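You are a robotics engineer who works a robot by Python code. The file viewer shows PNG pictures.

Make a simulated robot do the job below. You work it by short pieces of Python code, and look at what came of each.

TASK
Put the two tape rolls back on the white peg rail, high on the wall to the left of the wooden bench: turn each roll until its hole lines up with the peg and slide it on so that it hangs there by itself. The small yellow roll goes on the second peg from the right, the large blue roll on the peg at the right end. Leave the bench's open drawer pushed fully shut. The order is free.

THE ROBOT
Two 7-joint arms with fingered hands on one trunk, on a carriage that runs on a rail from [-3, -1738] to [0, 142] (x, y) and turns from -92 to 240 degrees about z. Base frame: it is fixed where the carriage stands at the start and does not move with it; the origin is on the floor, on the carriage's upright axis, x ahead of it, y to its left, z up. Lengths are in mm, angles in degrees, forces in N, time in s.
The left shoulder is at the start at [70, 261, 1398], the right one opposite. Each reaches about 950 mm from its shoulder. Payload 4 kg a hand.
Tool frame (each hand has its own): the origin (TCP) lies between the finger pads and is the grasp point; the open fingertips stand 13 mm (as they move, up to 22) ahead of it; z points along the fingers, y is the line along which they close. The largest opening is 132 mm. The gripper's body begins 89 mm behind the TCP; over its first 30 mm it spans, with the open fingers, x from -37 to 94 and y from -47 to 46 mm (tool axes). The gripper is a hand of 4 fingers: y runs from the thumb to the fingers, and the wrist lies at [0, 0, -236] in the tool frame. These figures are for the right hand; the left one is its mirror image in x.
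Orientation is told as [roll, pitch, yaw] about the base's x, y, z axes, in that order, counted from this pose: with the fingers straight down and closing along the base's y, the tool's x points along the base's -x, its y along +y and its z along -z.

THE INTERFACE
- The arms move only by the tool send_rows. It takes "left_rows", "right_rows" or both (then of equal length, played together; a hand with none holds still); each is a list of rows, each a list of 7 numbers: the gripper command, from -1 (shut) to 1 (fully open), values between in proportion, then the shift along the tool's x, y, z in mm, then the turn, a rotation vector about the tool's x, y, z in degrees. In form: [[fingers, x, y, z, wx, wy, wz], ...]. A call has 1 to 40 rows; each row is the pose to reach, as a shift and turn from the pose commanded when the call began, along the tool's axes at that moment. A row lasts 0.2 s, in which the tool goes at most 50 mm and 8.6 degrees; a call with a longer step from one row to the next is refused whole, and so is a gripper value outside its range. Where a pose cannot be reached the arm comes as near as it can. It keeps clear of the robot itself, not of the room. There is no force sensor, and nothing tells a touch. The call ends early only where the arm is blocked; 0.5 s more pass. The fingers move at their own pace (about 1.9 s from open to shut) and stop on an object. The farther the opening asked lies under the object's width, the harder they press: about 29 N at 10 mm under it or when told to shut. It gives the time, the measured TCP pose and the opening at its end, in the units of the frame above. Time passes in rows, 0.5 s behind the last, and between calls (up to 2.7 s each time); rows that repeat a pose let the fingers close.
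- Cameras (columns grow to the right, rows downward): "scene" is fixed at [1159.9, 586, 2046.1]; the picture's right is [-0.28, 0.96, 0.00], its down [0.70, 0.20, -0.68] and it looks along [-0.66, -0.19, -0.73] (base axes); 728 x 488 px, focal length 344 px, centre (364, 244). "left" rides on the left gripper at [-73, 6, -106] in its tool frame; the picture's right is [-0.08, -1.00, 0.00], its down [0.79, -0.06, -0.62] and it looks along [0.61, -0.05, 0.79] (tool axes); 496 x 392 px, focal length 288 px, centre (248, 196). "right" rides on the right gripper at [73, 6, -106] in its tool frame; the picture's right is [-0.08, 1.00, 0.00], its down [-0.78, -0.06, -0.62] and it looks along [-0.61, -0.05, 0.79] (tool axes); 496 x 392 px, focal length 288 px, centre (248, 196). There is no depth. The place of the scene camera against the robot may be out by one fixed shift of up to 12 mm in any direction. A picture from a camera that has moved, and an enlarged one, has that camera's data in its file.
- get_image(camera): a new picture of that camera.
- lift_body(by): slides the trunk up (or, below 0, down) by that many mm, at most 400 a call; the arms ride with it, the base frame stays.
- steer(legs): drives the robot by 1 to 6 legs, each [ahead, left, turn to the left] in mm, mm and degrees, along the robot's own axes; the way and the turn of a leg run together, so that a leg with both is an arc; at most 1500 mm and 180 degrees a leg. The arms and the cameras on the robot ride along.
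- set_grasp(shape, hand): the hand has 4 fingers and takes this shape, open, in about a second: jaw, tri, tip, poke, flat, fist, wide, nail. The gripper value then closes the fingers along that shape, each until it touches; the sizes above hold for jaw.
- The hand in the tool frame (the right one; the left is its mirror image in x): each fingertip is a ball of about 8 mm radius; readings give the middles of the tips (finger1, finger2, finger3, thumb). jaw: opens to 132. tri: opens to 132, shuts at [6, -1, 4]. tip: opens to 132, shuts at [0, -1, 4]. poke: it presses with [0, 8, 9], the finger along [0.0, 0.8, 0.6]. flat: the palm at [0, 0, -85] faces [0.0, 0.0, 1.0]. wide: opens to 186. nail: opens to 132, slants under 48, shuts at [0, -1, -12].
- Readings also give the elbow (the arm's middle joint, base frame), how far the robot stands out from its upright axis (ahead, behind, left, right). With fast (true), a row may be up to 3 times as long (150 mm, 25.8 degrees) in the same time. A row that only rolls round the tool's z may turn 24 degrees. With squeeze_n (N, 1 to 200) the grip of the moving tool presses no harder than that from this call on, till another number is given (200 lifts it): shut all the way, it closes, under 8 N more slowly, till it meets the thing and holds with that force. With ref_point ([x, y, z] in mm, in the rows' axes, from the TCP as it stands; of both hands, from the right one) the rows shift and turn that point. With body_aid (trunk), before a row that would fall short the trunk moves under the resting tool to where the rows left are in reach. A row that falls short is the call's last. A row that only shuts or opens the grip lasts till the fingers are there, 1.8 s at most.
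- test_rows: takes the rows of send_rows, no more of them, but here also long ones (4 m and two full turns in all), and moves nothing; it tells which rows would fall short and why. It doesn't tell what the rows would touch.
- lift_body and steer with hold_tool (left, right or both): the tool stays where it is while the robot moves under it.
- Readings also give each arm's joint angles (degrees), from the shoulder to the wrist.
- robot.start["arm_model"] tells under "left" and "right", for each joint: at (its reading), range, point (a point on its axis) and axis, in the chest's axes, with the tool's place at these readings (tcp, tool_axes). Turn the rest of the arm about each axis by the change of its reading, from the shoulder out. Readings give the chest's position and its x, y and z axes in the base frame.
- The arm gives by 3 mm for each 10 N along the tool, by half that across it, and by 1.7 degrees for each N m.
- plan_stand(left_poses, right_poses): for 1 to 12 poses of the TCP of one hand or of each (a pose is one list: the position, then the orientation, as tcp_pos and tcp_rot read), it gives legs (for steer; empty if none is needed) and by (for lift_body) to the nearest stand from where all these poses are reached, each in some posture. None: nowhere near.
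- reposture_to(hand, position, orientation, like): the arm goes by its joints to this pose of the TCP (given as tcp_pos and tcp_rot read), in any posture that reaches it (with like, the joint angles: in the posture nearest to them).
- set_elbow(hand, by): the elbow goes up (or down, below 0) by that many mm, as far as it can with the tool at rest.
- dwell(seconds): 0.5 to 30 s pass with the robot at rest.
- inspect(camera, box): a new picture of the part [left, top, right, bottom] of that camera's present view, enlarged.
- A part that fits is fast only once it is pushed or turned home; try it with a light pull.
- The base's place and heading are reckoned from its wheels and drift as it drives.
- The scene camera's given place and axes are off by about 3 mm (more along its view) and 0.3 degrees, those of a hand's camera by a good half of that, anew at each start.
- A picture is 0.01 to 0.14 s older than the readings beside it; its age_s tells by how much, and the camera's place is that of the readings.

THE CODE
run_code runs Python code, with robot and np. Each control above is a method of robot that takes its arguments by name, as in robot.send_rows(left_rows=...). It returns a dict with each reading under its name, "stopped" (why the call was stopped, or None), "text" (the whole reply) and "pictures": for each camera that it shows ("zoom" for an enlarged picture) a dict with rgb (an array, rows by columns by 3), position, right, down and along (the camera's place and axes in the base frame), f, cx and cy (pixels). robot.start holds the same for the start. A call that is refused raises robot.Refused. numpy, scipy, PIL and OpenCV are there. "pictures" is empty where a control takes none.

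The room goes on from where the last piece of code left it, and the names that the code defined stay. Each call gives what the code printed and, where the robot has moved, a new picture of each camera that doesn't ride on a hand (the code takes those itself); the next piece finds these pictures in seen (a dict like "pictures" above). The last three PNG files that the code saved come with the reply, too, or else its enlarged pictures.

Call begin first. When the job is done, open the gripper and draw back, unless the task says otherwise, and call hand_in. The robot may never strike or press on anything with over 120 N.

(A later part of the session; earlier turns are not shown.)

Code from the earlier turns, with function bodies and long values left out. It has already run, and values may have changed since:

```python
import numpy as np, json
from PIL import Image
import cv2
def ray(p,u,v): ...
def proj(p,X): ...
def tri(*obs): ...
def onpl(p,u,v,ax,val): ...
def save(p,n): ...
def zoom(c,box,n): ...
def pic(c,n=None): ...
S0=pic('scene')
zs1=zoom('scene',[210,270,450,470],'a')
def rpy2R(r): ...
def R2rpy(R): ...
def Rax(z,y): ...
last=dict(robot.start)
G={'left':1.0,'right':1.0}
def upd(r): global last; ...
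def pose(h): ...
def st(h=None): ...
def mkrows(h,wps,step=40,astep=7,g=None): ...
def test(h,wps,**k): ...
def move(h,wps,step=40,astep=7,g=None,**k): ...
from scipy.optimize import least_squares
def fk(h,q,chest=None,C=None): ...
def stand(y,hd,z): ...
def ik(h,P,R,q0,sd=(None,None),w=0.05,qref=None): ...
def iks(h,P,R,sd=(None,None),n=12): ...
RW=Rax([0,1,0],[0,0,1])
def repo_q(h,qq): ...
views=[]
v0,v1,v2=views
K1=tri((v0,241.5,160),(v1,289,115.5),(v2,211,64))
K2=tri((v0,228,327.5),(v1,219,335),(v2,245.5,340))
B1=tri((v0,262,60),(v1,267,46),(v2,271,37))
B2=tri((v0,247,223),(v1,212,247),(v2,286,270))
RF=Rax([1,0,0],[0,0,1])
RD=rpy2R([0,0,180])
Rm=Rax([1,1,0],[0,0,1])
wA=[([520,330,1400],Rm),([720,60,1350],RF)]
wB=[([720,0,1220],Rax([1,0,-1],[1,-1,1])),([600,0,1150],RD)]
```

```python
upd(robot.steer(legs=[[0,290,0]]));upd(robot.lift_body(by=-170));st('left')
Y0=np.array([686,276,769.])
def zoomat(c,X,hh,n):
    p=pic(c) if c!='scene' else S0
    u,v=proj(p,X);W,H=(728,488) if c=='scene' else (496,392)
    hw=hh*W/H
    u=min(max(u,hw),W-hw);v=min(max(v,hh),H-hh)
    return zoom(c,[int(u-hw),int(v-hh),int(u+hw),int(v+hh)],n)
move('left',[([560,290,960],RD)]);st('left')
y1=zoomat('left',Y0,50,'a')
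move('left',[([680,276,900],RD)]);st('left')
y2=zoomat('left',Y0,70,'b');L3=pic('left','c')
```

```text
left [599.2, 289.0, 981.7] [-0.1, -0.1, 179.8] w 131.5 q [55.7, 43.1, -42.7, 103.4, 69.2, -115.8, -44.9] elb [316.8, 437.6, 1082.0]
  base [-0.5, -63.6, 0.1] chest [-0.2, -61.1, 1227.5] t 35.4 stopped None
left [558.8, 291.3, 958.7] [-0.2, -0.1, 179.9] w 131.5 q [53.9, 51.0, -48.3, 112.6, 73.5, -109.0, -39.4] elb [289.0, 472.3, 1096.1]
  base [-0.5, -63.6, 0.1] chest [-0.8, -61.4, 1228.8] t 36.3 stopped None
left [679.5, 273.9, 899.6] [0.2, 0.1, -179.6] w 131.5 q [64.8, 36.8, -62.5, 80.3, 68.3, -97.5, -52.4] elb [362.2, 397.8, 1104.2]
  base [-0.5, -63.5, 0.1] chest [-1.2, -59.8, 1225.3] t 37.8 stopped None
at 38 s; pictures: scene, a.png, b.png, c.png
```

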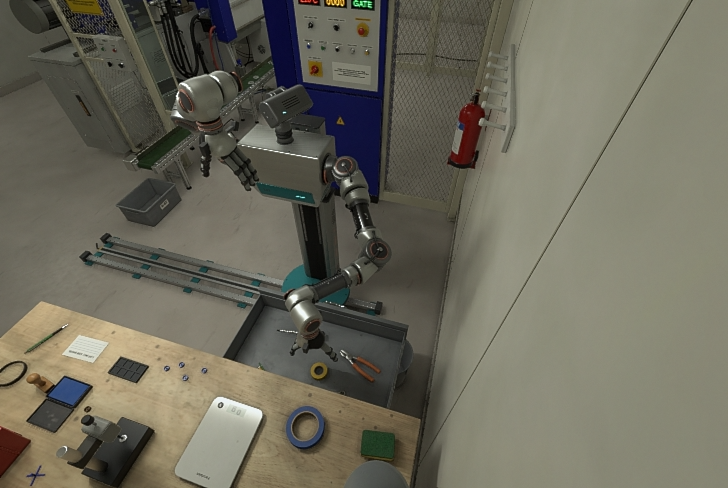

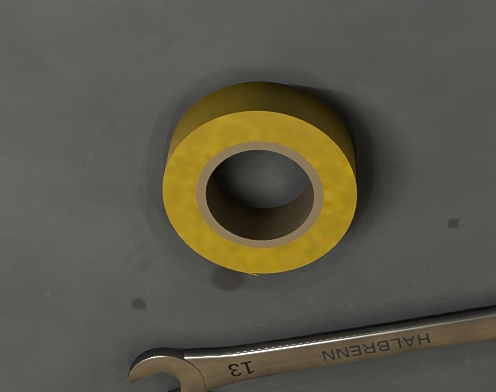

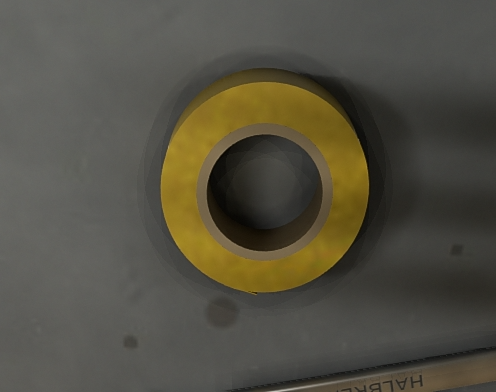

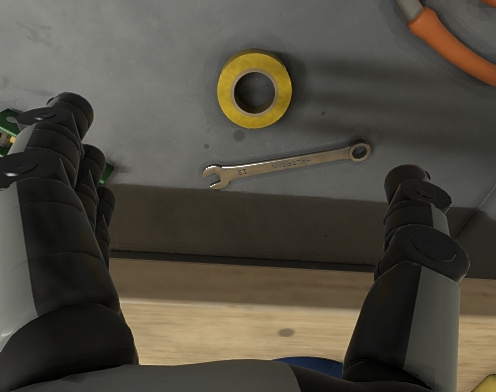

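```python
YT=tri((y1,260,194.5),(y2,264.5,192.5));print(YT)
print('floor spots',tri((y1,139,303),(y2,130,342)),tri((y1,453,223),(y2,457,249)),tri((y1,228,277),(y2,221,312)))
zt=YT[0][2]
for v,a,b,c,d in ((y1,(163,190),(357,190),(206,194),(314,194)),(y2,(161,187),(369,187),(207,192),(322,192))):
    print('outer',np.linalg.norm(onpl(v,*a,2,zt)-onpl(v,*b,2,zt)),'inner',np.linalg.norm(onpl(v,*c,2,zt)-onpl(v,*d,2,zt)))
print([onpl(y2,u,v,2,zt) for u,v in ((161,187),(369,187),(265,82),(265,293))])
# height: near edge of the foot
P=onpl(y1,260,111,2,zt);print(P,onpl(y1,260,81,0,P[0]))
print('wrench',[onpl(L3,u,v,2,752) for u,v in ((205,170),(280,160),(360,150))])
```

```text
(array([683.7, 279.6, 769.3]), array([0.5, 0.5]))
floor spots (array([746.6, 238. , 749.4]), array([0.7, 0.7])) (array([702.3, 344.6, 751.7]), array([0.4, 0.4])) (array([731.7, 269.5, 750.6]), array([0.5, 0.5]))
outer 60.39346035916812 inner 33.709027035279846
outer 59.948086402122335 inner 33.2699843101529
[array([684.7, 250.2, 769.3]), array([679.7, 310. , 769.3]), array([654.7, 277.4, 769.3]), array([714.9, 283.3, 769.3])]
[654.  278.  769.3] [654.  277.2 750.7]
wrench [array([773.2, 237.4, 752. ]), array([754.7, 313.4, 752. ]), array([736.7, 390.4, 752. ])]
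at 38 s; pictures: none, as the robot has not moved
```

```python
def grip(h,g,n=1,**k):
    G[h]=g
    r=upd(robot.send_rows(**{h+'_rows':[[float(g),0,0,0,0,0,0]]*n},**k))
    print('w',last[h+'_gripper_width'],last[h+'_fingertips'],r['stopped']);return r
def gv(w): return w/66-1
for w in (110,60,45,86): grip('left',gv(w),2)
move('left',[([684,280,820],RD)]);st('left')
L4=pic('left','a')
```

```text
w 107.3 [[-22.8, 61.6, 5.4], [-0.2, 61.6, 6.0], [22.3, 62.0, 5.2], [0.3, -62.8, 4.1]] None
w 59.0 [[-23.3, 37.9, 5.2], [-0.2, 38.2, 5.2], [22.8, 37.9, 5.0], [0.3, -39.3, 3.0]] None
w 43.6 [[-23.1, 29.6, 4.9], [0.3, 29.8, 5.0], [22.9, 30.0, 4.6], [-0.3, -31.8, 3.0]] None
w 83.6 [[-23.4, 51.3, 5.1], [0.2, 51.3, 4.7], [22.9, 50.5, 4.4], [0.4, -52.2, 3.7]] None
left [684.6, 281.5, 820.3] [0.1, 0.0, 179.9] w 83.6 q [59.9, 34.1, -64.5, 72.7, 64.6, -89.4, -56.9] elb [356.0, 382.6, 1073.0]
  base [-0.5, -63.6, 0.1] chest [-1.1, -61.2, 1226.1] t 45.1 stopped None
at 45 s; pictures: scene, a.png
```

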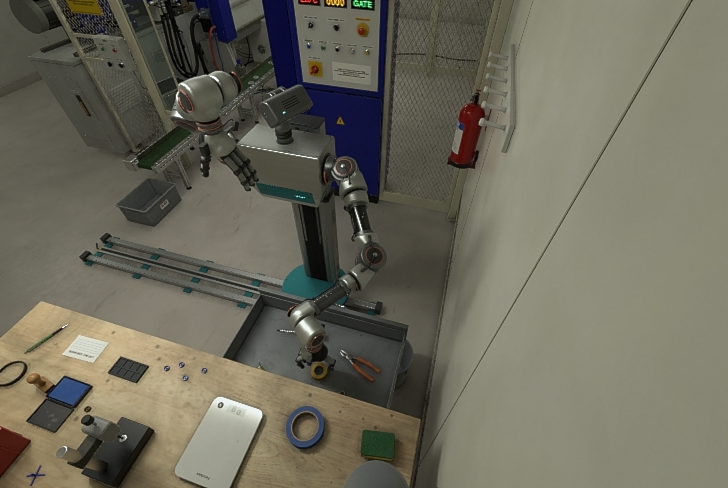

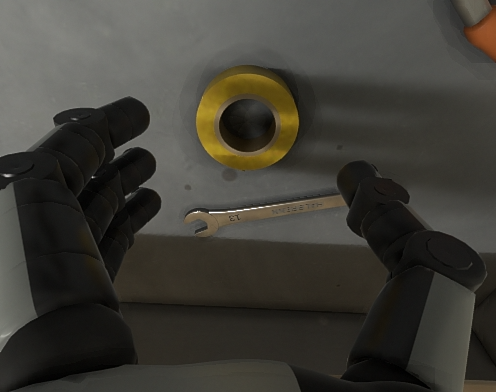

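```python
print(onpl(L4,247,126,2,769.3))
move('left',[([684,279.5,780],RD)],step=15)
move('left',[([684,279.5,765],RD)],step=6);st('left')
pic('left','a')
grip('left',-1,3,squeeze_n=20);st('left')
L5=pic('left','b')
```

```text
[683.1 279.  769.3]
left [684.5, 278.5, 765.1] [0.2, 0.3, 180.0] w 83.6 q [57.2, 31.7, -67.2, 67.1, 63.1, -82.7, -58.6] elb [356.2, 369.0, 1058.2]
  base [-0.5, -63.6, 0.1] chest [-0.6, -61.0, 1226.1] t 47.3 stopped None
w 54.4 [[-23.4, 22.3, 6.5], [0.3, 34.9, 4.9], [23.0, 26.9, 5.1], [-0.4, -44.2, 4.7]] None
left [684.4, 278.4, 765.3] [0.2, 0.3, 180.0] w 54.4 q [57.2, 31.7, -67.2, 67.1, 63.1, -82.7, -58.5] elb [356.2, 369.0, 1058.2]
  base [-0.5, -63.6, 0.1] chest [-0.6, -61.1, 1226.1] t 49.6 stopped None
at 50 s; pictures: scene, a.png, b.png
```

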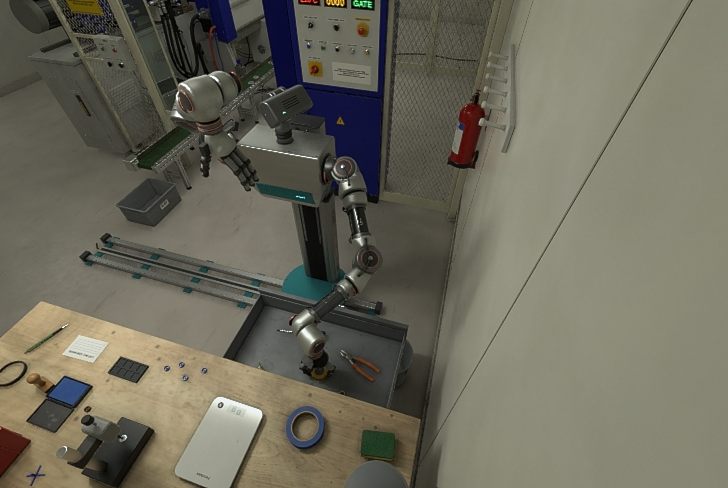

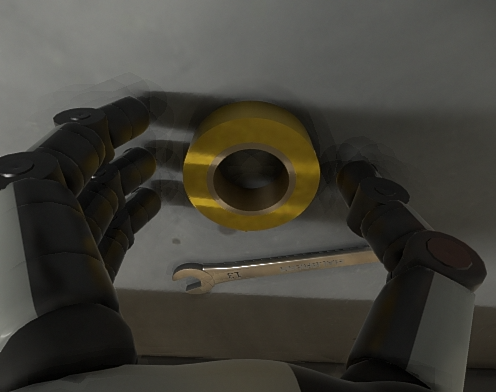

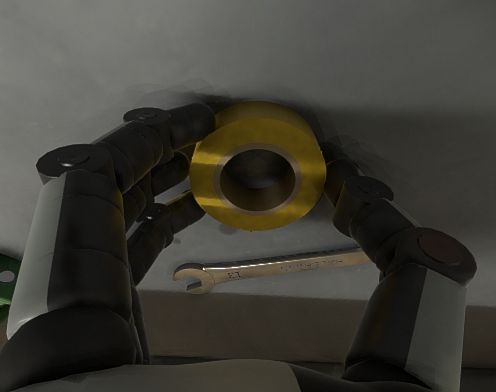

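```python
move('left',[([684,279,800],RD)],step=8)
move('left',[([650,285,960],RD)],step=30);st('left');print(last['left_fingertips'])
L6=pic('left','a')
yh=zoom('left',[160,90,350,240],'b')
```

```text
left [648.2, 284.8, 961.0] [-0.2, -0.1, 179.9] w 48.9 q [67.3, 42.6, -59.9, 91.2, 73.2, -104.2, -47.8] elb [348.9, 431.7, 1127.3]
  base [-0.5, -63.6, 0.1] chest [-1.8, -60.7, 1225.2] t 52.5 stopped None
[[-22.9, 21.2, 4.5], [-0.6, 33.1, 4.9], [23.3, 25.1, 5.5], [-0.3, -39.9, 2.9]]
at 53 s; pictures: scene, a.png, b.png
```

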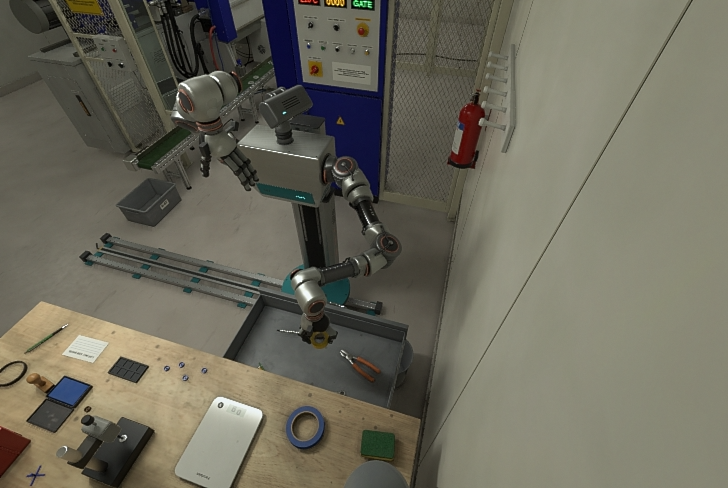

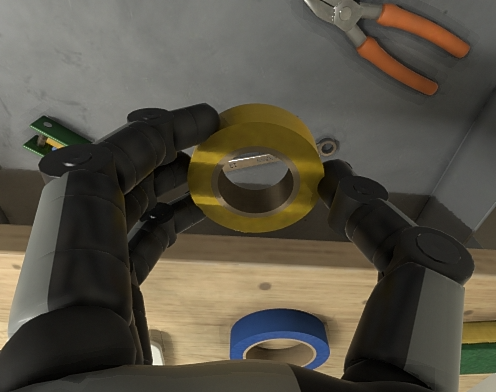

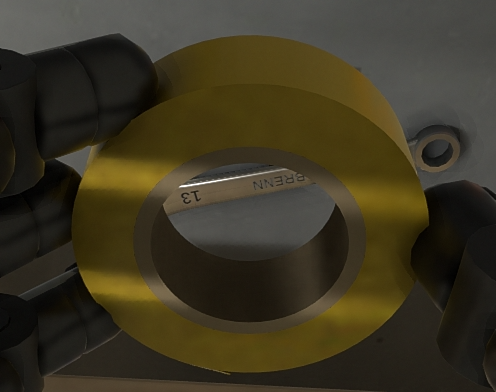

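```python
def fitroll(obs,c0,n0):
    # obs: list of (picture,u,v,radius,offset along axis from near face)
    n0=np.array(n0,float);e1=np.cross(n0,[1,0.3,0.2]);e1/=np.linalg.norm(e1);e2=np.cross(n0,e1)
    def f(x):
        n=n0+x[3]*e1+x[4]*e2;n/=np.linalg.norm(n);out=[]
        for p,u,v,r_,off in obs:
            c=x[:3]+n*off;o,d=ray(p,u,v);X=o+d*((c-o)@n)/(d@n);out.append(np.linalg.norm(X-c)-r_)
        return np.array(out)
    s=least_squares(f,np.r_[c0,0,0]);n=n0+s.x[3]*e1+s.x[4]*e2
    return s.x[:3],n/np.linalg.norm(n),s.fun
def overlay(p,curves,n,sc=1):
    im=np.ascontiguousarray(p['rgb']).copy()
    if sc!=1: im=cv2.resize(im,None,fx=sc,fy=sc,interpolation=cv2.INTER_CUBIC)
    for pts,col in curves:
        for X in pts:
            u,v=proj(p,X)*sc
            if abs(u)<1e4 and abs(v)<1e4: cv2.circle(im,(int(round(u)),int(round(v))),1,col,-1)
    Image.fromarray(im).save(n+'.png')
def circ(c,n,r_,k=36):
    n=np.array(n,float);e1=np.cross(n,[1,0.3,0.2]);e1/=np.linalg.norm(e1);e2=np.cross(n,e1)
    return [np.array(c)+r_*(np.cos(a)*e1+np.sin(a)*e2) for a in np.linspace(0,2*np.pi,k,endpoint=False)]
P,R=pose('left')
obs=[(yh,72,228,30.1,0),(yh,428,222,30.1,0),(yh,250,84,30.1,0),(yh,240,373,30.1,0),(yh,152,240,16.75,0),(yh,349,242,16.75,0),(yh,250,162,16.75,0),(yh,248,322,16.75,0),(yh,255,261,16.75,18.7),(yh,250,35,30.1,18.7)]
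c,n,res=fitroll(obs,P,R[:,2]);cY=R.T@(c-P);nY=R.T@n;print(cY,nY*100,res)
overlay(yh,[(circ(c,n,30.1),(255,0,0)),(circ(c,n,16.75),(255,0,0)),(circ(c+n*18.7,n,16.75),(0,255,255)),(circ(c+n*18.7,n,30.1),(0,255,255))],'a')
```

```text
[ 2.4 -2.4 -1.6] [ -0.4   0.7 100. ] [ 0.1 -0.  -0.2 -0.  -0.   0.1  0.2 -0.   0.1  0.1]
at 53 s; pictures: a.png
```

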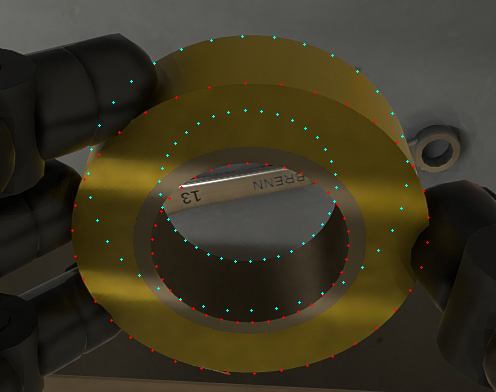

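```python
upd(robot.lift_body(by=170));upd(robot.steer(legs=[[0,-287,0]]));st('left')
wC=[([720,0,1220],Rax([1,0,-1],[1,-1,1])),([720,60,1350],RF)]
wD=[([520,330,1400],Rm),([200,480,1480],RW)]
r=test('left',wC);r=test('left',wC+wD)
```

```text
left [649.5, -3.9, 1130.7] [-0.1, 0.3, 179.9] w 49.0 q [66.8, 42.6, -59.6, 91.4, 72.7, -103.8, -47.9] elb [345.0, 146.3, 1295.1]
  base [-0.9, -348.5, -0.2] chest [0.4, -350.2, 1396.9] t 57.7 stopped None
every row is in reach
left fingertips at the last pose, as now bent (base frame): [[724.0, 39.0, 1371.0], [724.0, 62.0, 1383.0], [724.0, 85.0, 1375.0], [722.0, 62.0, 1310.0]]
every row is in reach
left fingertips at the last pose, as now bent (base frame): [[222.0, 487.0, 1500.0], [199.0, 487.0, 1512.0], [176.0, 487.0, 1504.0], [199.0, 485.0, 1439.0]]
at 58 s; pictures: scene
```

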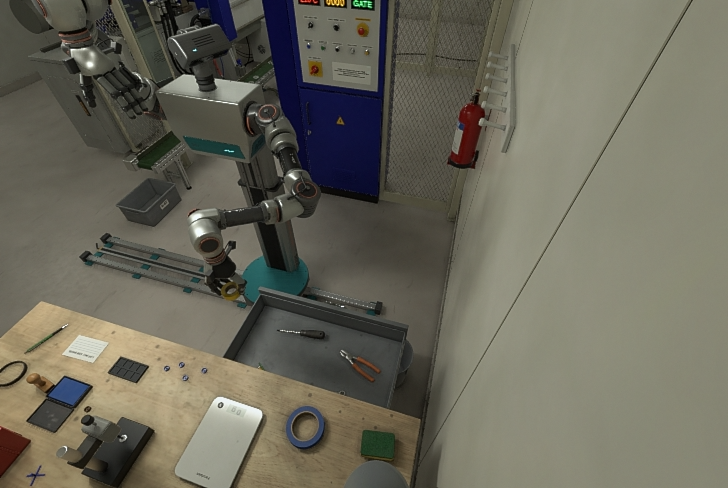

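```python
move('left',wC,step=30,astep=5);st('left')
move('left',wD,step=30,astep=5);st('left')
ax=np.array([0,70.3,-8.3]);ax/=np.linalg.norm(ax)
RP=Rax(ax,[0,0,1])
move('left',[([0,560,1520],RP)],step=25);upd(robot.dwell(seconds=0.5));st('left');print(last['left_fingertips'])
L7=pic('left','a')
overlay(L7,[(circ(K1[0],ax,11.7),(255,0,0)),(circ(K2[0],ax,11.7),(255,0,0))],'a',2)
```

```text
left [719.9, 62.2, 1348.3] [89.8, -0.3, -90.1] w 49.0 q [26.1, 42.0, -16.7, 114.2, 2.2, -43.3, 43.3] elb [222.1, 156.5, 1155.2]
  base [-0.9, -348.6, -0.2] chest [0.2, -348.1, 1397.0] t 63.2 stopped None
left [199.0, 479.8, 1480.8] [90.1, -0.1, 0.2] w 49.0 q [-4.0, 49.0, 55.6, 125.2, -22.0, -89.7, 31.7] elb [72.9, 211.3, 1170.2]
  base [-0.9, -348.6, -0.2] chest [-0.3, -347.6, 1396.6] t 68.7 stopped None
left [0.1, 559.6, 1521.2] [83.6, -0.4, -0.1] w 49.0 q [-5.5, 57.4, 93.4, 114.1, 2.1, -87.8, 2.6] elb [51.8, 243.0, 1219.4]
  base [-0.9, -348.6, -0.2] chest [0.1, -348.4, 1394.8] t 71.5 stopped None
[[-22.9, 21.2, 4.5], [0.7, 32.0, 4.6], [22.7, 24.6, 4.7], [0.7, -41.3, 2.4]]
at 71 s; pictures: scene, a.png
```

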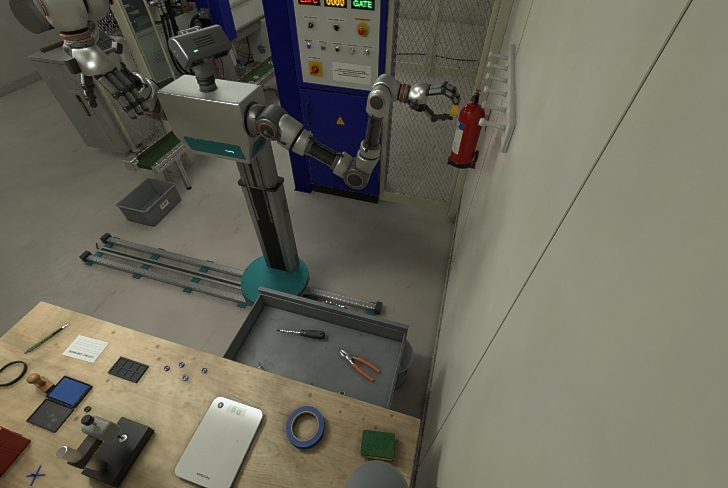

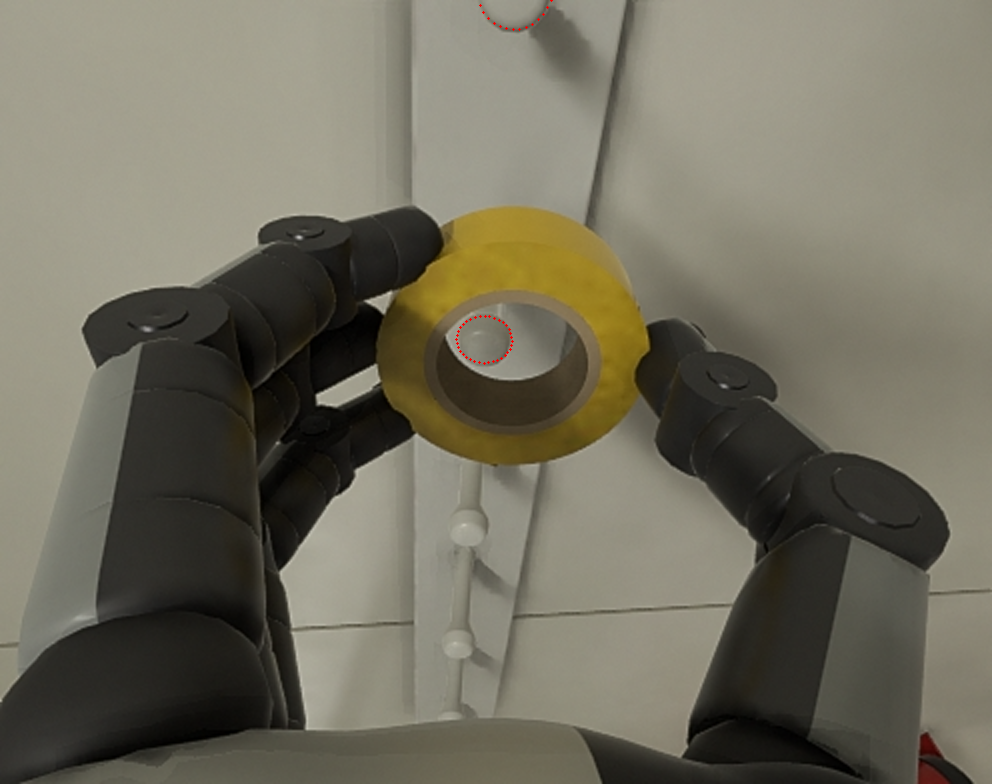

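```python
w0=zoom('left',[170,90,340,240],'a')
Kt=K2[0].copy()
def tcp_for(K,s,c,R): # near face centre at K + s*ax
    return K+s*ax-R@c
move('left',[(tcp_for(Kt,-70,cY,RP),RP)],step=20);upd(robot.dwell(seconds=0.5));st('left')
w1=zoom('left',[150,30,370,240],'b')
overlay(w1,[(circ(K2[0],ax,11.7),(255,0,0))]+[(circ(pose('left')[0]+pose('left')[1]@cY,pose('left')[1]@nY,r_),(0,255,255)) for r_ in (16.75,30.1)],'b',2)
s1=zoom('scene',[420,70,530,150],'c')
```

```text
left [-59.3, 590.4, 1517.7] [83.1, 0.0, -0.1] w 49.0 q [-5.7, 61.0, 103.1, 105.6, 5.6, -84.1, -7.1] elb [50.7, 252.9, 1244.1]
  base [-0.9, -348.6, -0.2] chest [-0.0, -346.9, 1395.1] t 73.2 stopped None
at 73 s; pictures: scene, a.png, b.png, c.png
```

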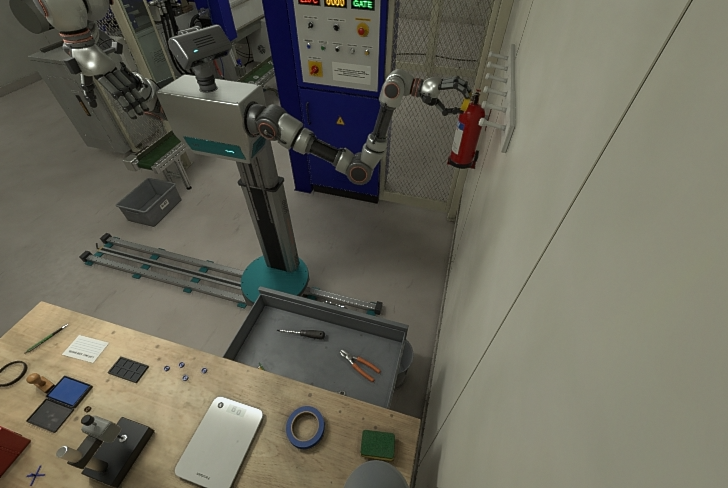

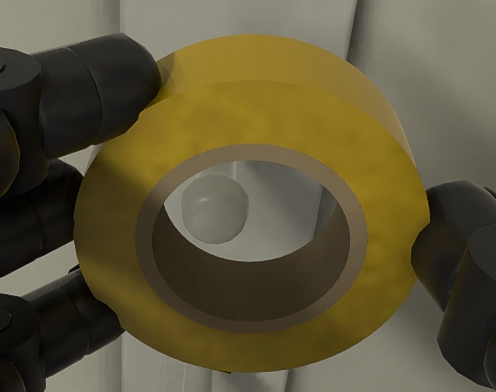

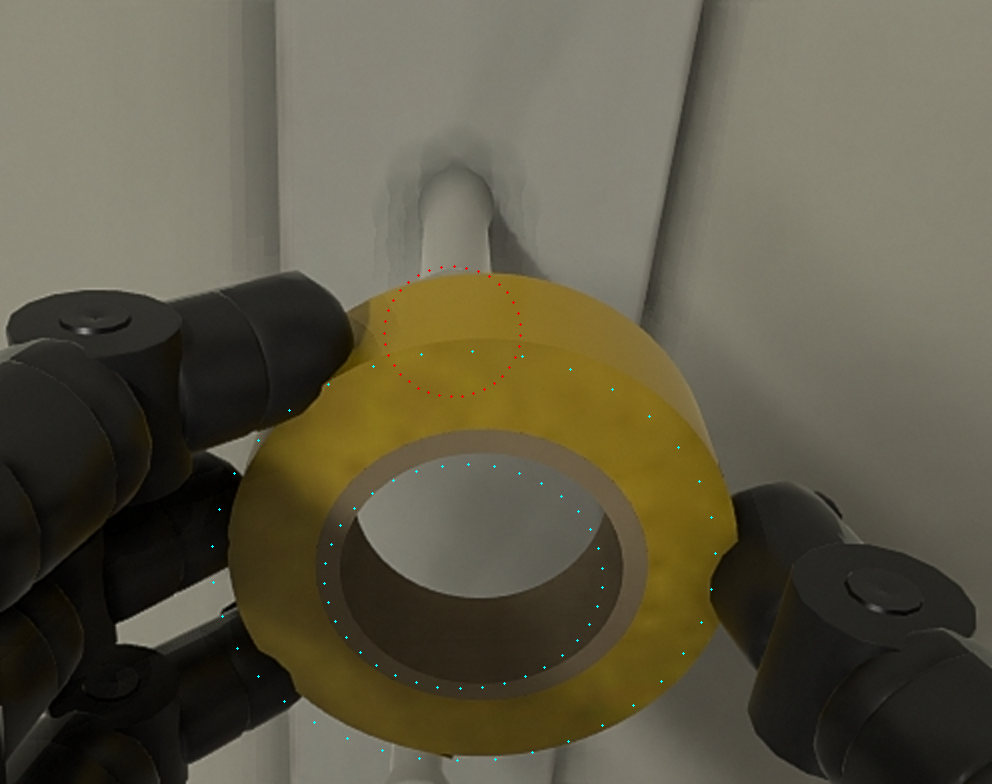

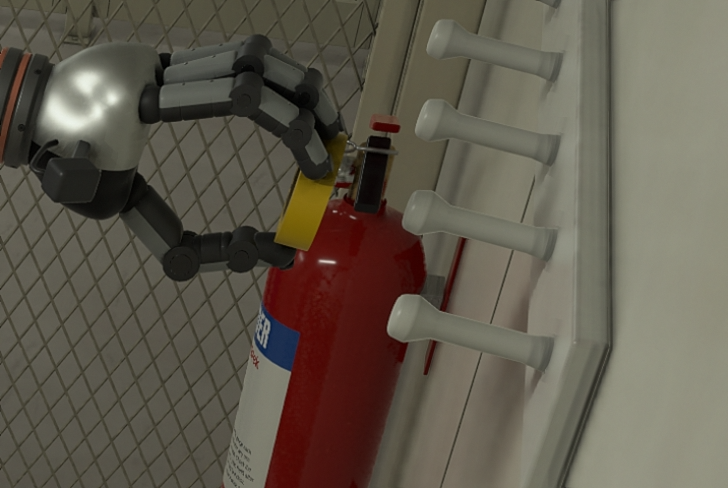

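```python
P,R=pose('left')
o=[(229,550,30.1,0),(737,540,30.1,0),(482,339,30.1,0),(470,755,30.1,0),(341,568,16.75,0),(623,568,16.75,0),(482,453,16.75,0),(478,683,16.75,0),(485,598,16.75,18.7),(482,274,30.1,18.7)]
c,n,res=fitroll([(w1,u/2,v/2,a,b) for u,v,a,b in o],P,R[:,2]);cY=R.T@(c-P);nY=R.T@n;print(cY,nY*100,res)
print('knob from w0',onpl(w0,215,209,1,658.9),'foot from w1',onpl(w1,457/2,205/2,1,729.6))
move('left',[(tcp_for(Kt,-37,cY,RP),RP)],step=10);upd(robot.dwell(seconds=0.5));st('left')
w2=zoom('left',[170,70,350,240],'b')
P,R=pose('left')
overlay(w2,[(circ(K2[0],ax,11.7),(255,0,0))]+[(circ(P+R@cY,R@nY,r_),(0,255,255)) for r_ in (16.75,30.1)],'b',2)
s1=zoom('scene',[440,80,520,140],'c')
```

```text
[ 0.9 -4.4 -1.7] [ 0.4 -3.4 99.9] [ 0.1  0.  -0.1 -0.2  0.1  0.1  0.1  0.   0.2 -0. ]
knob from w0 [ -60.1  658.9 1508.2] foot from w1 [ -60.1  729.6 1498.8]
left [-59.4, 624.9, 1517.0] [83.1, 0.0, -0.1] w 49.1 q [-7.3, 62.4, 103.6, 98.5, 5.7, -78.5, -6.7] elb [44.4, 258.4, 1251.5]
  base [-0.9, -348.6, -0.2] chest [-0.7, -346.9, 1395.6] t 74.8 stopped None
at 75 s; pictures: scene, b.png, c.png
```

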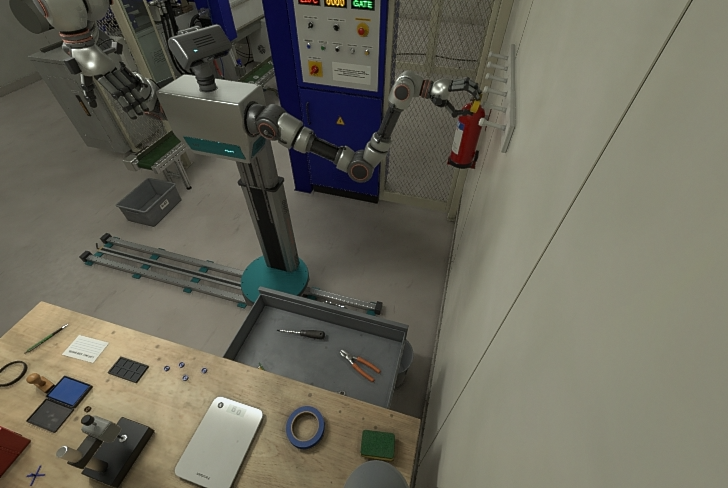

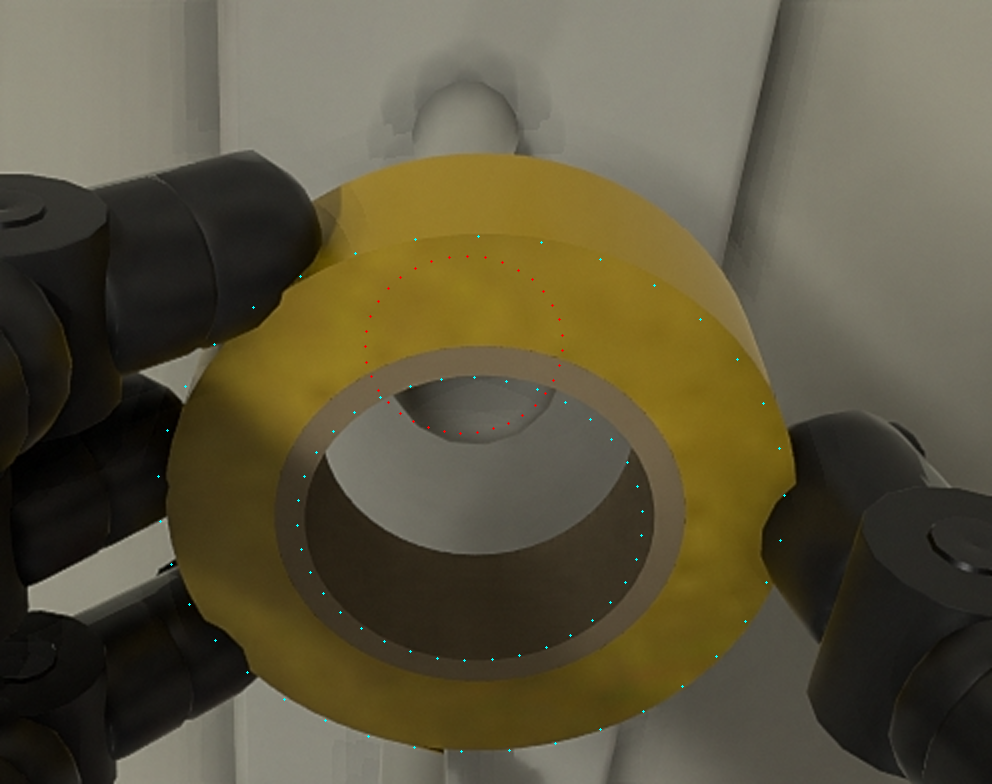

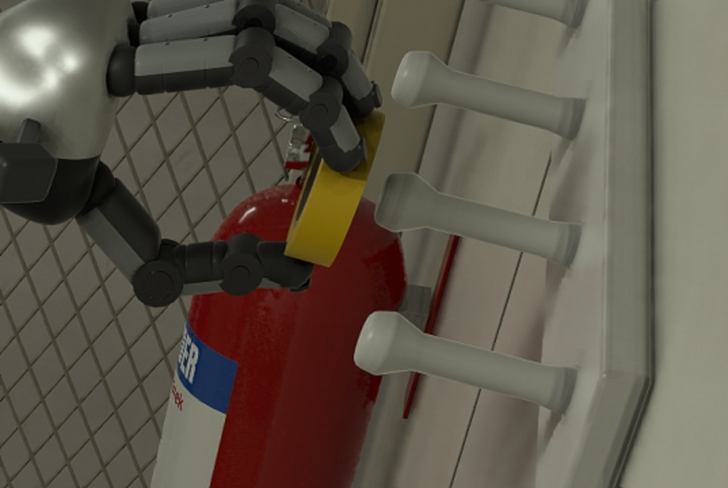

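```python
move('left',[(tcp_for(Kt,-5,cY,RP),RP)],step=4);st('left')
w3=zoom('left',[170,70,350,240],'b')
s1=zoom('scene',[440,80,520,140],'c')
```

```text
left [-59.5, 656.6, 1513.9] [83.5, 0.2, 0.3] w 49.1 q [-7.3, 63.9, 103.2, 91.6, 4.9, -72.6, -6.8] elb [44.8, 258.2, 1259.0]
  base [-0.9, -348.6, -0.2] chest [-0.7, -346.8, 1395.6] t 76.7 stopped None
at 77 s; pictures: scene, b.png, c.png
```

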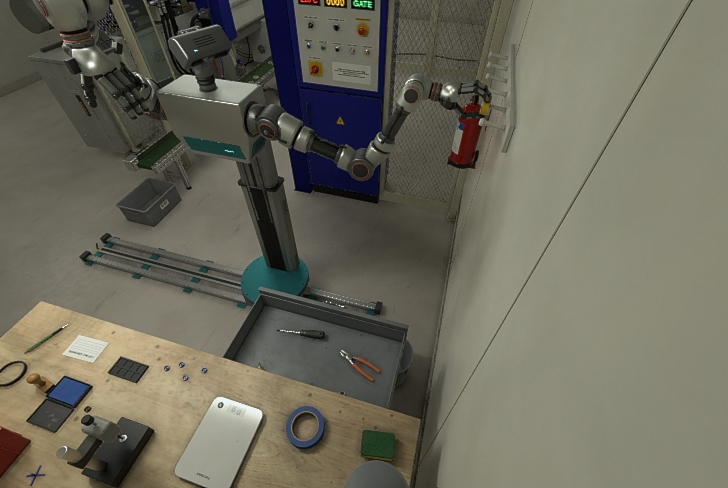

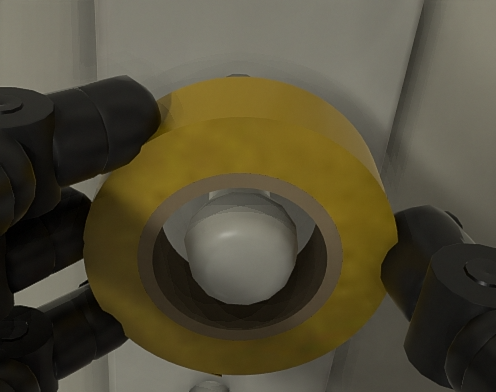

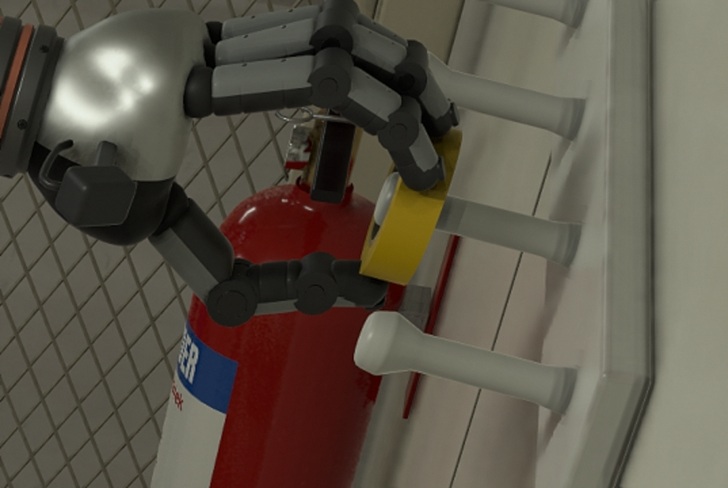

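```python
move('left',[(tcp_for(Kt,36,cY,RP),RP)],step=5)
move('left',[(tcp_for(Kt,36,cY,RP)-8*RP[:,1],RP)],step=3);st('left')
s1=zoom('scene',[440,80,520,140],'a')
grip('left',gv(75),2);grip('left',gv(105),2)
w3=pic('left','b')
s1=zoom('scene',[440,80,520,140],'c')
```

```text
left [-59.0, 693.7, 1500.1] [83.1, -0.1, -0.2] w 49.1 q [-7.2, 66.0, 103.6, 82.6, 5.3, -66.2, -8.0] elb [48.7, 265.0, 1272.7]
  base [-0.9, -348.6, -0.2] chest [-0.7, -346.9, 1395.6] t 79.9 stopped None
w 76.4 [[-22.7, 45.5, 5.3], [-0.2, 44.6, 4.8], [23.1, 45.5, 5.9], [0.0, -49.9, 4.5]] None
w 103.0 [[-23.4, 60.2, 5.2], [0.0, 60.4, 5.1], [22.2, 60.1, 5.1], [-0.8, -61.4, 3.5]] None
at 83 s; pictures: scene, a.png, b.png, c.png
```

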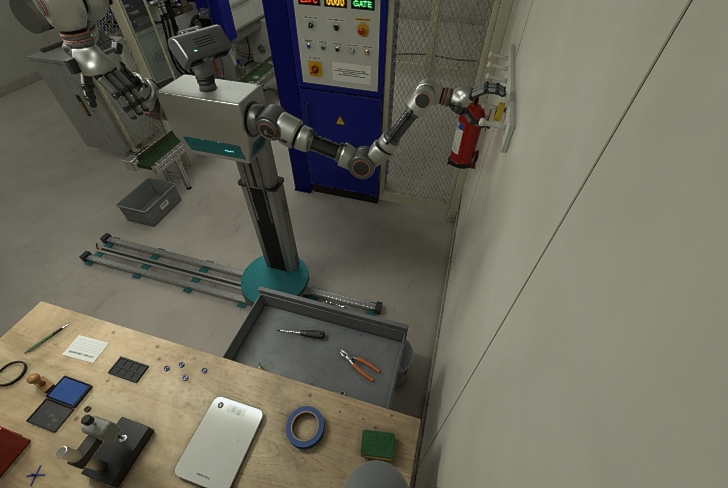

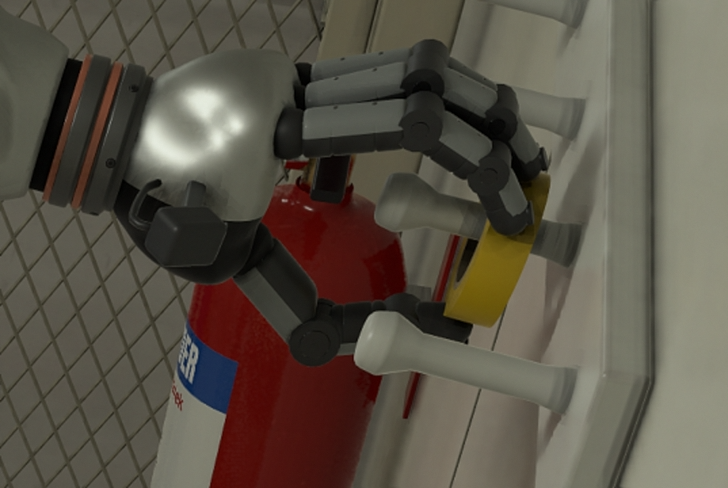

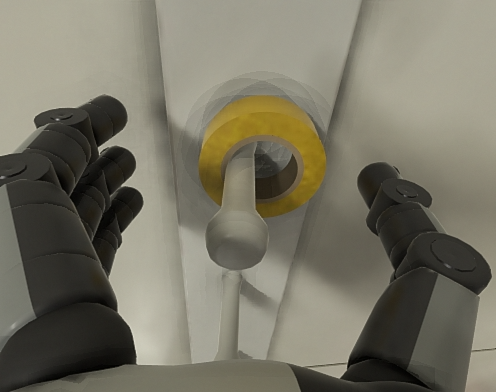

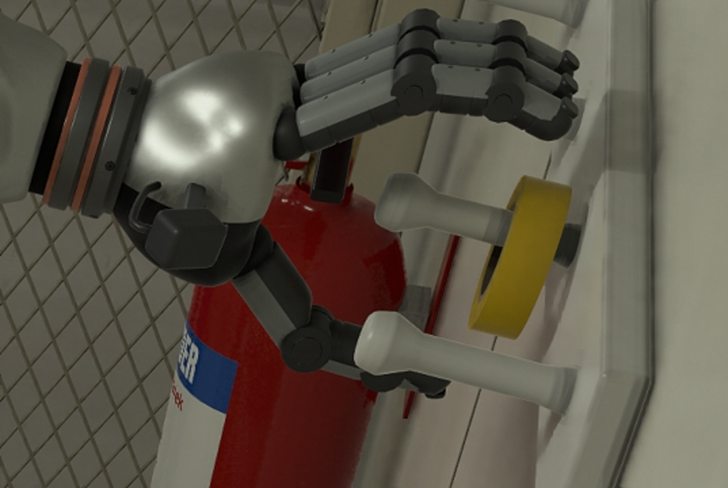

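```python
P,R=pose('left')
move('left',[(P-130*ax,RP)],step=15);move('left',[([200,480,1480],RW)]);st('left')
q0=np.array([70,39,-86,62,80,-75,-66.])
for sd in [(130,-45,1200),(130,-55,1200),(130,-65,1200),(130,-55,1150),(130,-55,1250),(130,-75,1200)]:
    for P in ([913,337,915],[913,337,980]):
        q,e,m,el=ik('left',np.array(P,float),RD,q0,stand(*sd));print(sd,P,np.round(q),round(e,1),round(m),np.round(el))
print(robot.plan_stand(left_poses=[[913,337,915,0,0,180],[913,337,980,0,0,180]])['text'])
```

```text
left [199.3, 479.4, 1480.0] [89.8, 0.2, -0.2] w 103.1 q [-2.5, 48.7, 55.4, 125.0, -21.8, -89.2, 30.1] elb [76.2, 212.4, 1170.4]
  base [-0.9, -348.6, -0.2] chest [-0.9, -347.6, 1395.2] t 87.1 stopped None
(130, -45, 1200) [913, 337, 915] [ 78.  72. -81.  56.  88. -86. -61.] 0.0 29 [ 578.  410. 1175.]
(130, -45, 1200) [913, 337, 980] [ 90.  73. -87.  57.  88. -93. -61.] 0.0 22 [ 578.  413. 1202.]
(130, -55, 1200) [913, 337, 915] [ 39.  89. -47.  63.  93. -83. -62.] 0.0 32 [ 579.  408. 1192.]
(130, -55, 1200) [913, 337, 980] [ 31.  90. -28.  64.  89. -93. -61.] 0.0 22 [ 577.  410. 1202.]
(130, -65, 1200) [913, 337, 915] [ 52. 104. -78.  63. 109. -72. -68.] 0.0 43 [ 583.  371. 1241.]
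(130, -65, 1200) [913, 337, 980] [ 46. 107. -65.  64. 109. -79. -67.] 0.0 36 [ 575.  376. 1267.]
(130, -55, 1150) [913, 337, 915] [  4.  91.  -6.  64.  91. -89. -61.] 0.0 26 [ 577.  411. 1155.]
(130, -55, 1150) [913, 337, 980] [  78.   89.  -65.   62.   84. -101.  -62.] 0.0 14 [ 581.  404. 1155.]
(130, -55, 1250) [913, 337, 915] [ 38.  87. -52.  60.  95. -77. -63.] 0.0 38 [ 583.  399. 1225.]
(130, -55, 1250) [913, 337, 980] [ 37.  90. -43.  63.  92. -85. -62.] 0.0 30 [ 578.  409. 1245.]
(130, -75, 1200) [913, 337, 915] [ 74. 114. -98.  59. 108. -74. -73.] 0.0 33 [ 579.  339. 1231.]
(130, -75, 1200) [913, 337, 980] [ 64. 117. -85.  60. 109. -80. -73.] 0.0 30 [ 572.  341. 1263.]
legs: [[-0.2, 487.8, 0.0], [0.0, 0.0, -60.0]]
by: -200.0
at 87 s; pictures: scene
```

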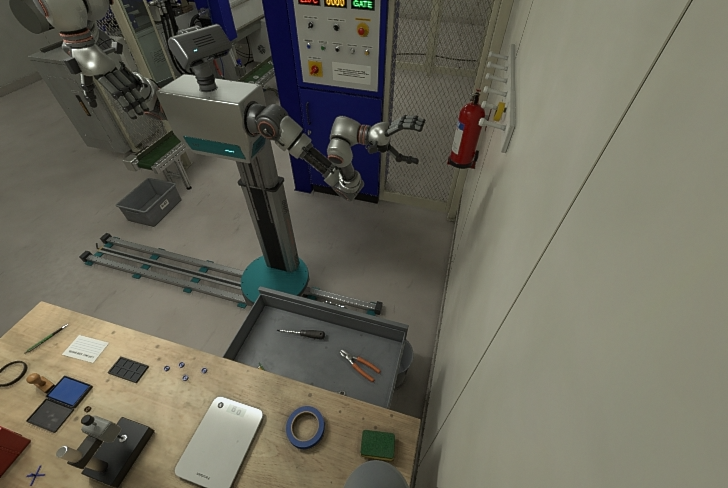

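```python
wB2=[([720,0,1220],Rax([1,0,-1],[1,-1,1])),([650,0,1150],RD)]
r=test('left',wA+wB2)
if 'every row' in r['text']:
    move('left',wA,g=1);move('left',wB2);st('left')
    upd(robot.steer(legs=[[0,0,-60]]));st('left')
    h=np.radians(last['robot x, y, heading'][2]);d=125-last['robot x, y, heading'][1]
    upd(robot.steer(legs=[[float(d*np.sin(h)),float(d*np.cos(h)),0]]));st()
    pic('left','a')
```

```text
every row is in reach
left fingertips at the last pose, as now bent (base frame): [[628.0, -59.0, 1145.0], [651.0, -59.0, 1145.0], [674.0, -59.0, 1145.0], [651.0, 63.0, 1146.0]]
left [651.7, 0.4, 1148.8] [-0.2, 0.1, 179.9] w 131.2 q [69.8, 42.8, -60.9, 90.8, 74.8, -104.8, -47.9] elb [351.2, 146.3, 1310.9]
  base [-0.9, -348.6, -0.2] chest [-0.2, -346.5, 1396.1] t 95.8 stopped None
left [627.9, -737.1, 1150.7] [0.0, 0.0, 120.0] w 131.2 q [69.7, 42.8, -60.9, 90.7, 74.8, -104.8, -47.9] elb [602.2, -402.3, 1311.2]
  base [-1.4, -348.4, -59.8] chest [0.8, -347.3, 1396.3] t 99.0 stopped None
left [625.7, -262.4, 1150.7] [0.1, 0.2, 119.7] w 131.2 q [69.7, 42.8, -60.8, 90.7, 74.8, -104.8, -47.9] elb [604.9, 71.2, 1311.8]
right [281.3, -261.6, 1616.0] [0.0, -0.2, -60.3] w 131.6 q [143.2, -7.4, -92.0, 48.9, 138.8, -115.4, -23.1] elb [-14.8, -213.1, 1687.5]
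  base [1.5, 127.3, -60.3] chest [1.3, 130.1, 1395.5] t 101.7 stopped None
at 102 s; pictures: scene, a.png
```

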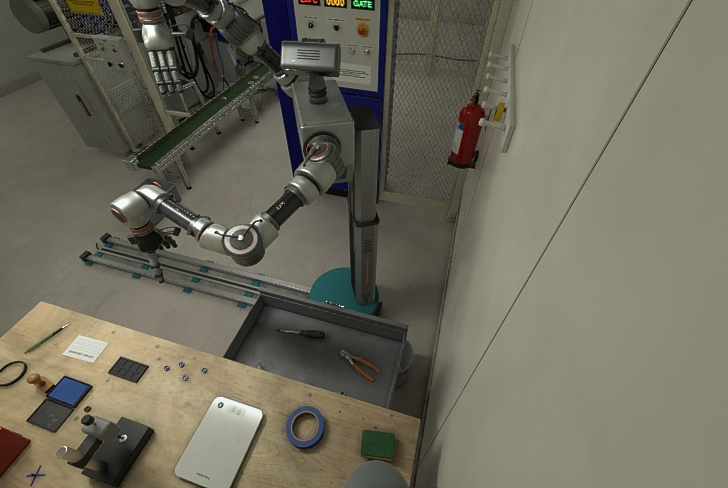

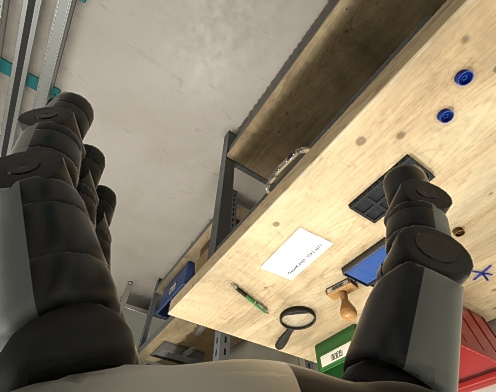

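```python
w=[([740,0,1200],rpy2R([0,0,150])),([780,320,1220],RD)]
r=test('left',w)
if 'every row' in r['text']:
    move('left',w);st('left')
    upd(robot.lift_body(by=-160));st('left')
    B0=np.array([913,337,921.])
    b1=zoomat('left',B0,90,'a');pic('left','b')
```

```text
every row is in reach
left fingertips at the last pose, as now bent (base frame): [[757.0, 244.0, 1216.0], [780.0, 244.0, 1216.0], [803.0, 244.0, 1216.0], [780.0, 393.0, 1219.0]]
left [778.1, 318.9, 1221.2] [0.1, 0.0, 179.7] w 131.2 q [61.8, 121.3, -68.2, 104.4, 103.2, -83.8, -44.9] elb [481.2, 485.6, 1487.0]
  base [1.5, 127.3, -60.3] chest [-0.6, 128.8, 1396.8] t 105.5 stopped None
left [777.8, 319.0, 1063.2] [-0.1, 0.1, -179.8] w 131.2 q [62.6, 121.1, -68.4, 104.4, 102.7, -84.4, -44.1] elb [477.9, 485.6, 1323.4]
  base [1.5, 127.2, -60.3] chest [0.1, 127.9, 1237.9] t 108.0 stopped None
at 108 s; pictures: scene, a.png, b.png
```

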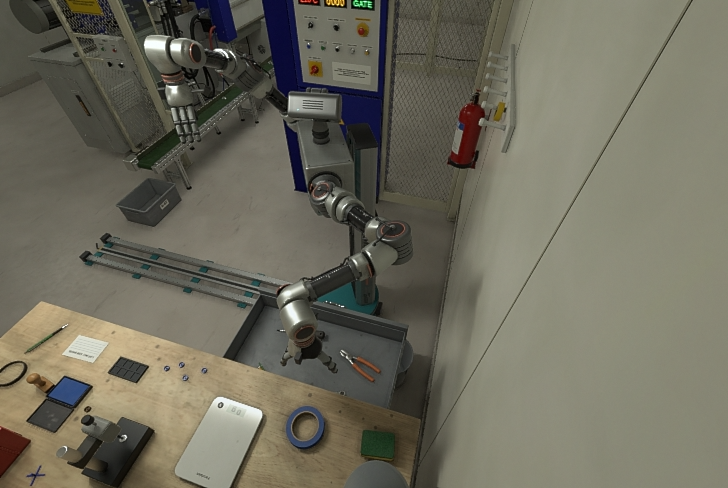

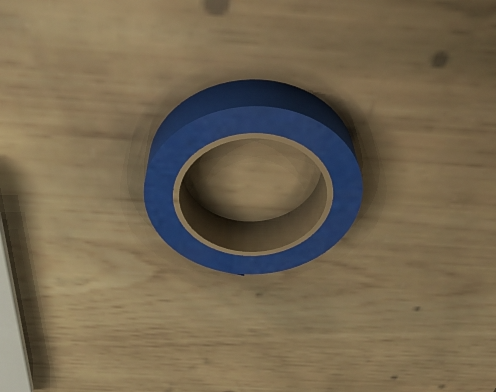

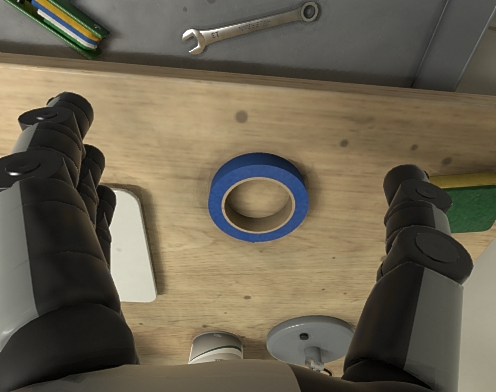

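```python
w=[([905,337,1020],RD)]
r=test('left',w+[([913,337,915],RD)])
move('left',w,step=25);upd(robot.dwell(seconds=0.5));st('left')
b2=zoomat('left',B0,100,'a');L8=pic('left','b')
```

```text
every row is in reach
left fingertips at the last pose, as now bent (base frame): [[891.0, 262.0, 909.0], [914.0, 262.0, 909.0], [937.0, 262.0, 909.0], [915.0, 411.0, 911.0]]
left [906.4, 336.3, 1018.1] [0.0, 0.1, 179.8] w 131.2 q [59.1, 100.9, -65.6, 67.5, 97.4, -86.5, -62.4] elb [571.0, 405.1, 1271.9]
  base [1.5, 127.2, -60.3] chest [-0.6, 127.7, 1237.3] t 110.2 stopped None
at 110 s; pictures: scene, a.png, b.png
```

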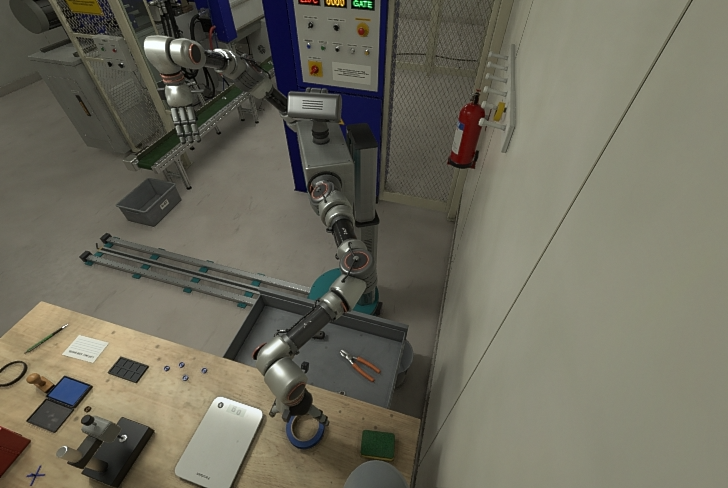

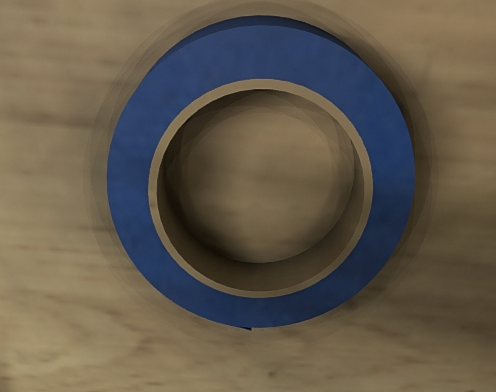

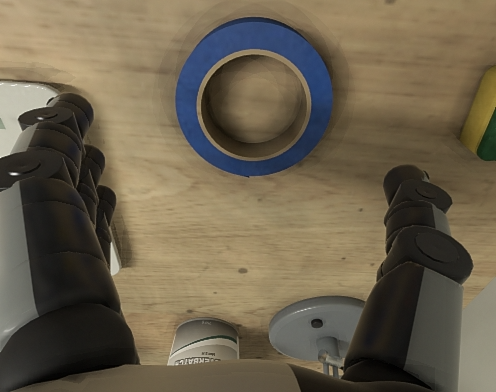

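```python
pts=[(b1,144,195,0,0),(b1,362,193,0,0),(b1,253,106,0,0),(b1,250,274,0,0),(b1,179,197,1,0),(b1,327,197,1,0),(b1,253,138,1,0),(b1,252,251,1,0),(b1,253,79,0,1),(b1,253,221,1,1),
(b2,107,180,0,0),(b2,415,177,0,0),(b2,261,25,0,0),(b2,258,328,0,0),(b2,157,190,1,0),(b2,364,190,1,0),(b2,260,89,1,0),(b2,260,291,1,0),(b2,261,15,0,1),(b2,260,263,1,1)]
def f(x):
    return [np.linalg.norm(onpl(p,u,v,2,x[2]-k*x[5])[:2]-x[:2])-x[3+i] for p,u,v,i,k in pts]
s=least_squares(f,[913,337,921,55,38,24]);print(s.x,s.fun)
BX=s.x
```

```text
[915.3 340.5 919.5  56.6  38.4  24.9] [ 0.7 -1.1 -0.2  0.2  0.9 -0.8  0.  -0.2  0.  -0.1 -1.   0.9  0.2  0.2
 -0.9  0.8  0.2 -0.1  0.1  0.1]
at 110 s; pictures: none, as the robot has not moved
```

```python
move('left',[([915,340.5,945],RD)],step=15);upd(robot.dwell(seconds=0.5));st('left')
L9=pic('left')
P,R=pose('left')
cB=BX[:3];dn=np.array([0,0,-1.])
overlay(L9,[(circ(cB,dn,56.6),(255,0,0)),(circ(cB,dn,38.4),(255,0,0)),(circ(cB+24.9*dn,dn,38.4),(0,255,255))],'a',2)
s1=zoom('scene',[250,370,370,460],'c')
```

```text
left [914.9, 339.8, 944.9] [0.2, -0.1, -179.8] w 131.2 q [55.7, 97.0, -73.5, 62.3, 102.0, -76.4, -65.1] elb [581.2, 386.7, 1253.8]
  base [1.5, 127.2, -60.3] chest [-0.9, 127.8, 1237.3] t 112.1 stopped None
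at 112 s; pictures: scene, a.png, c.png
```

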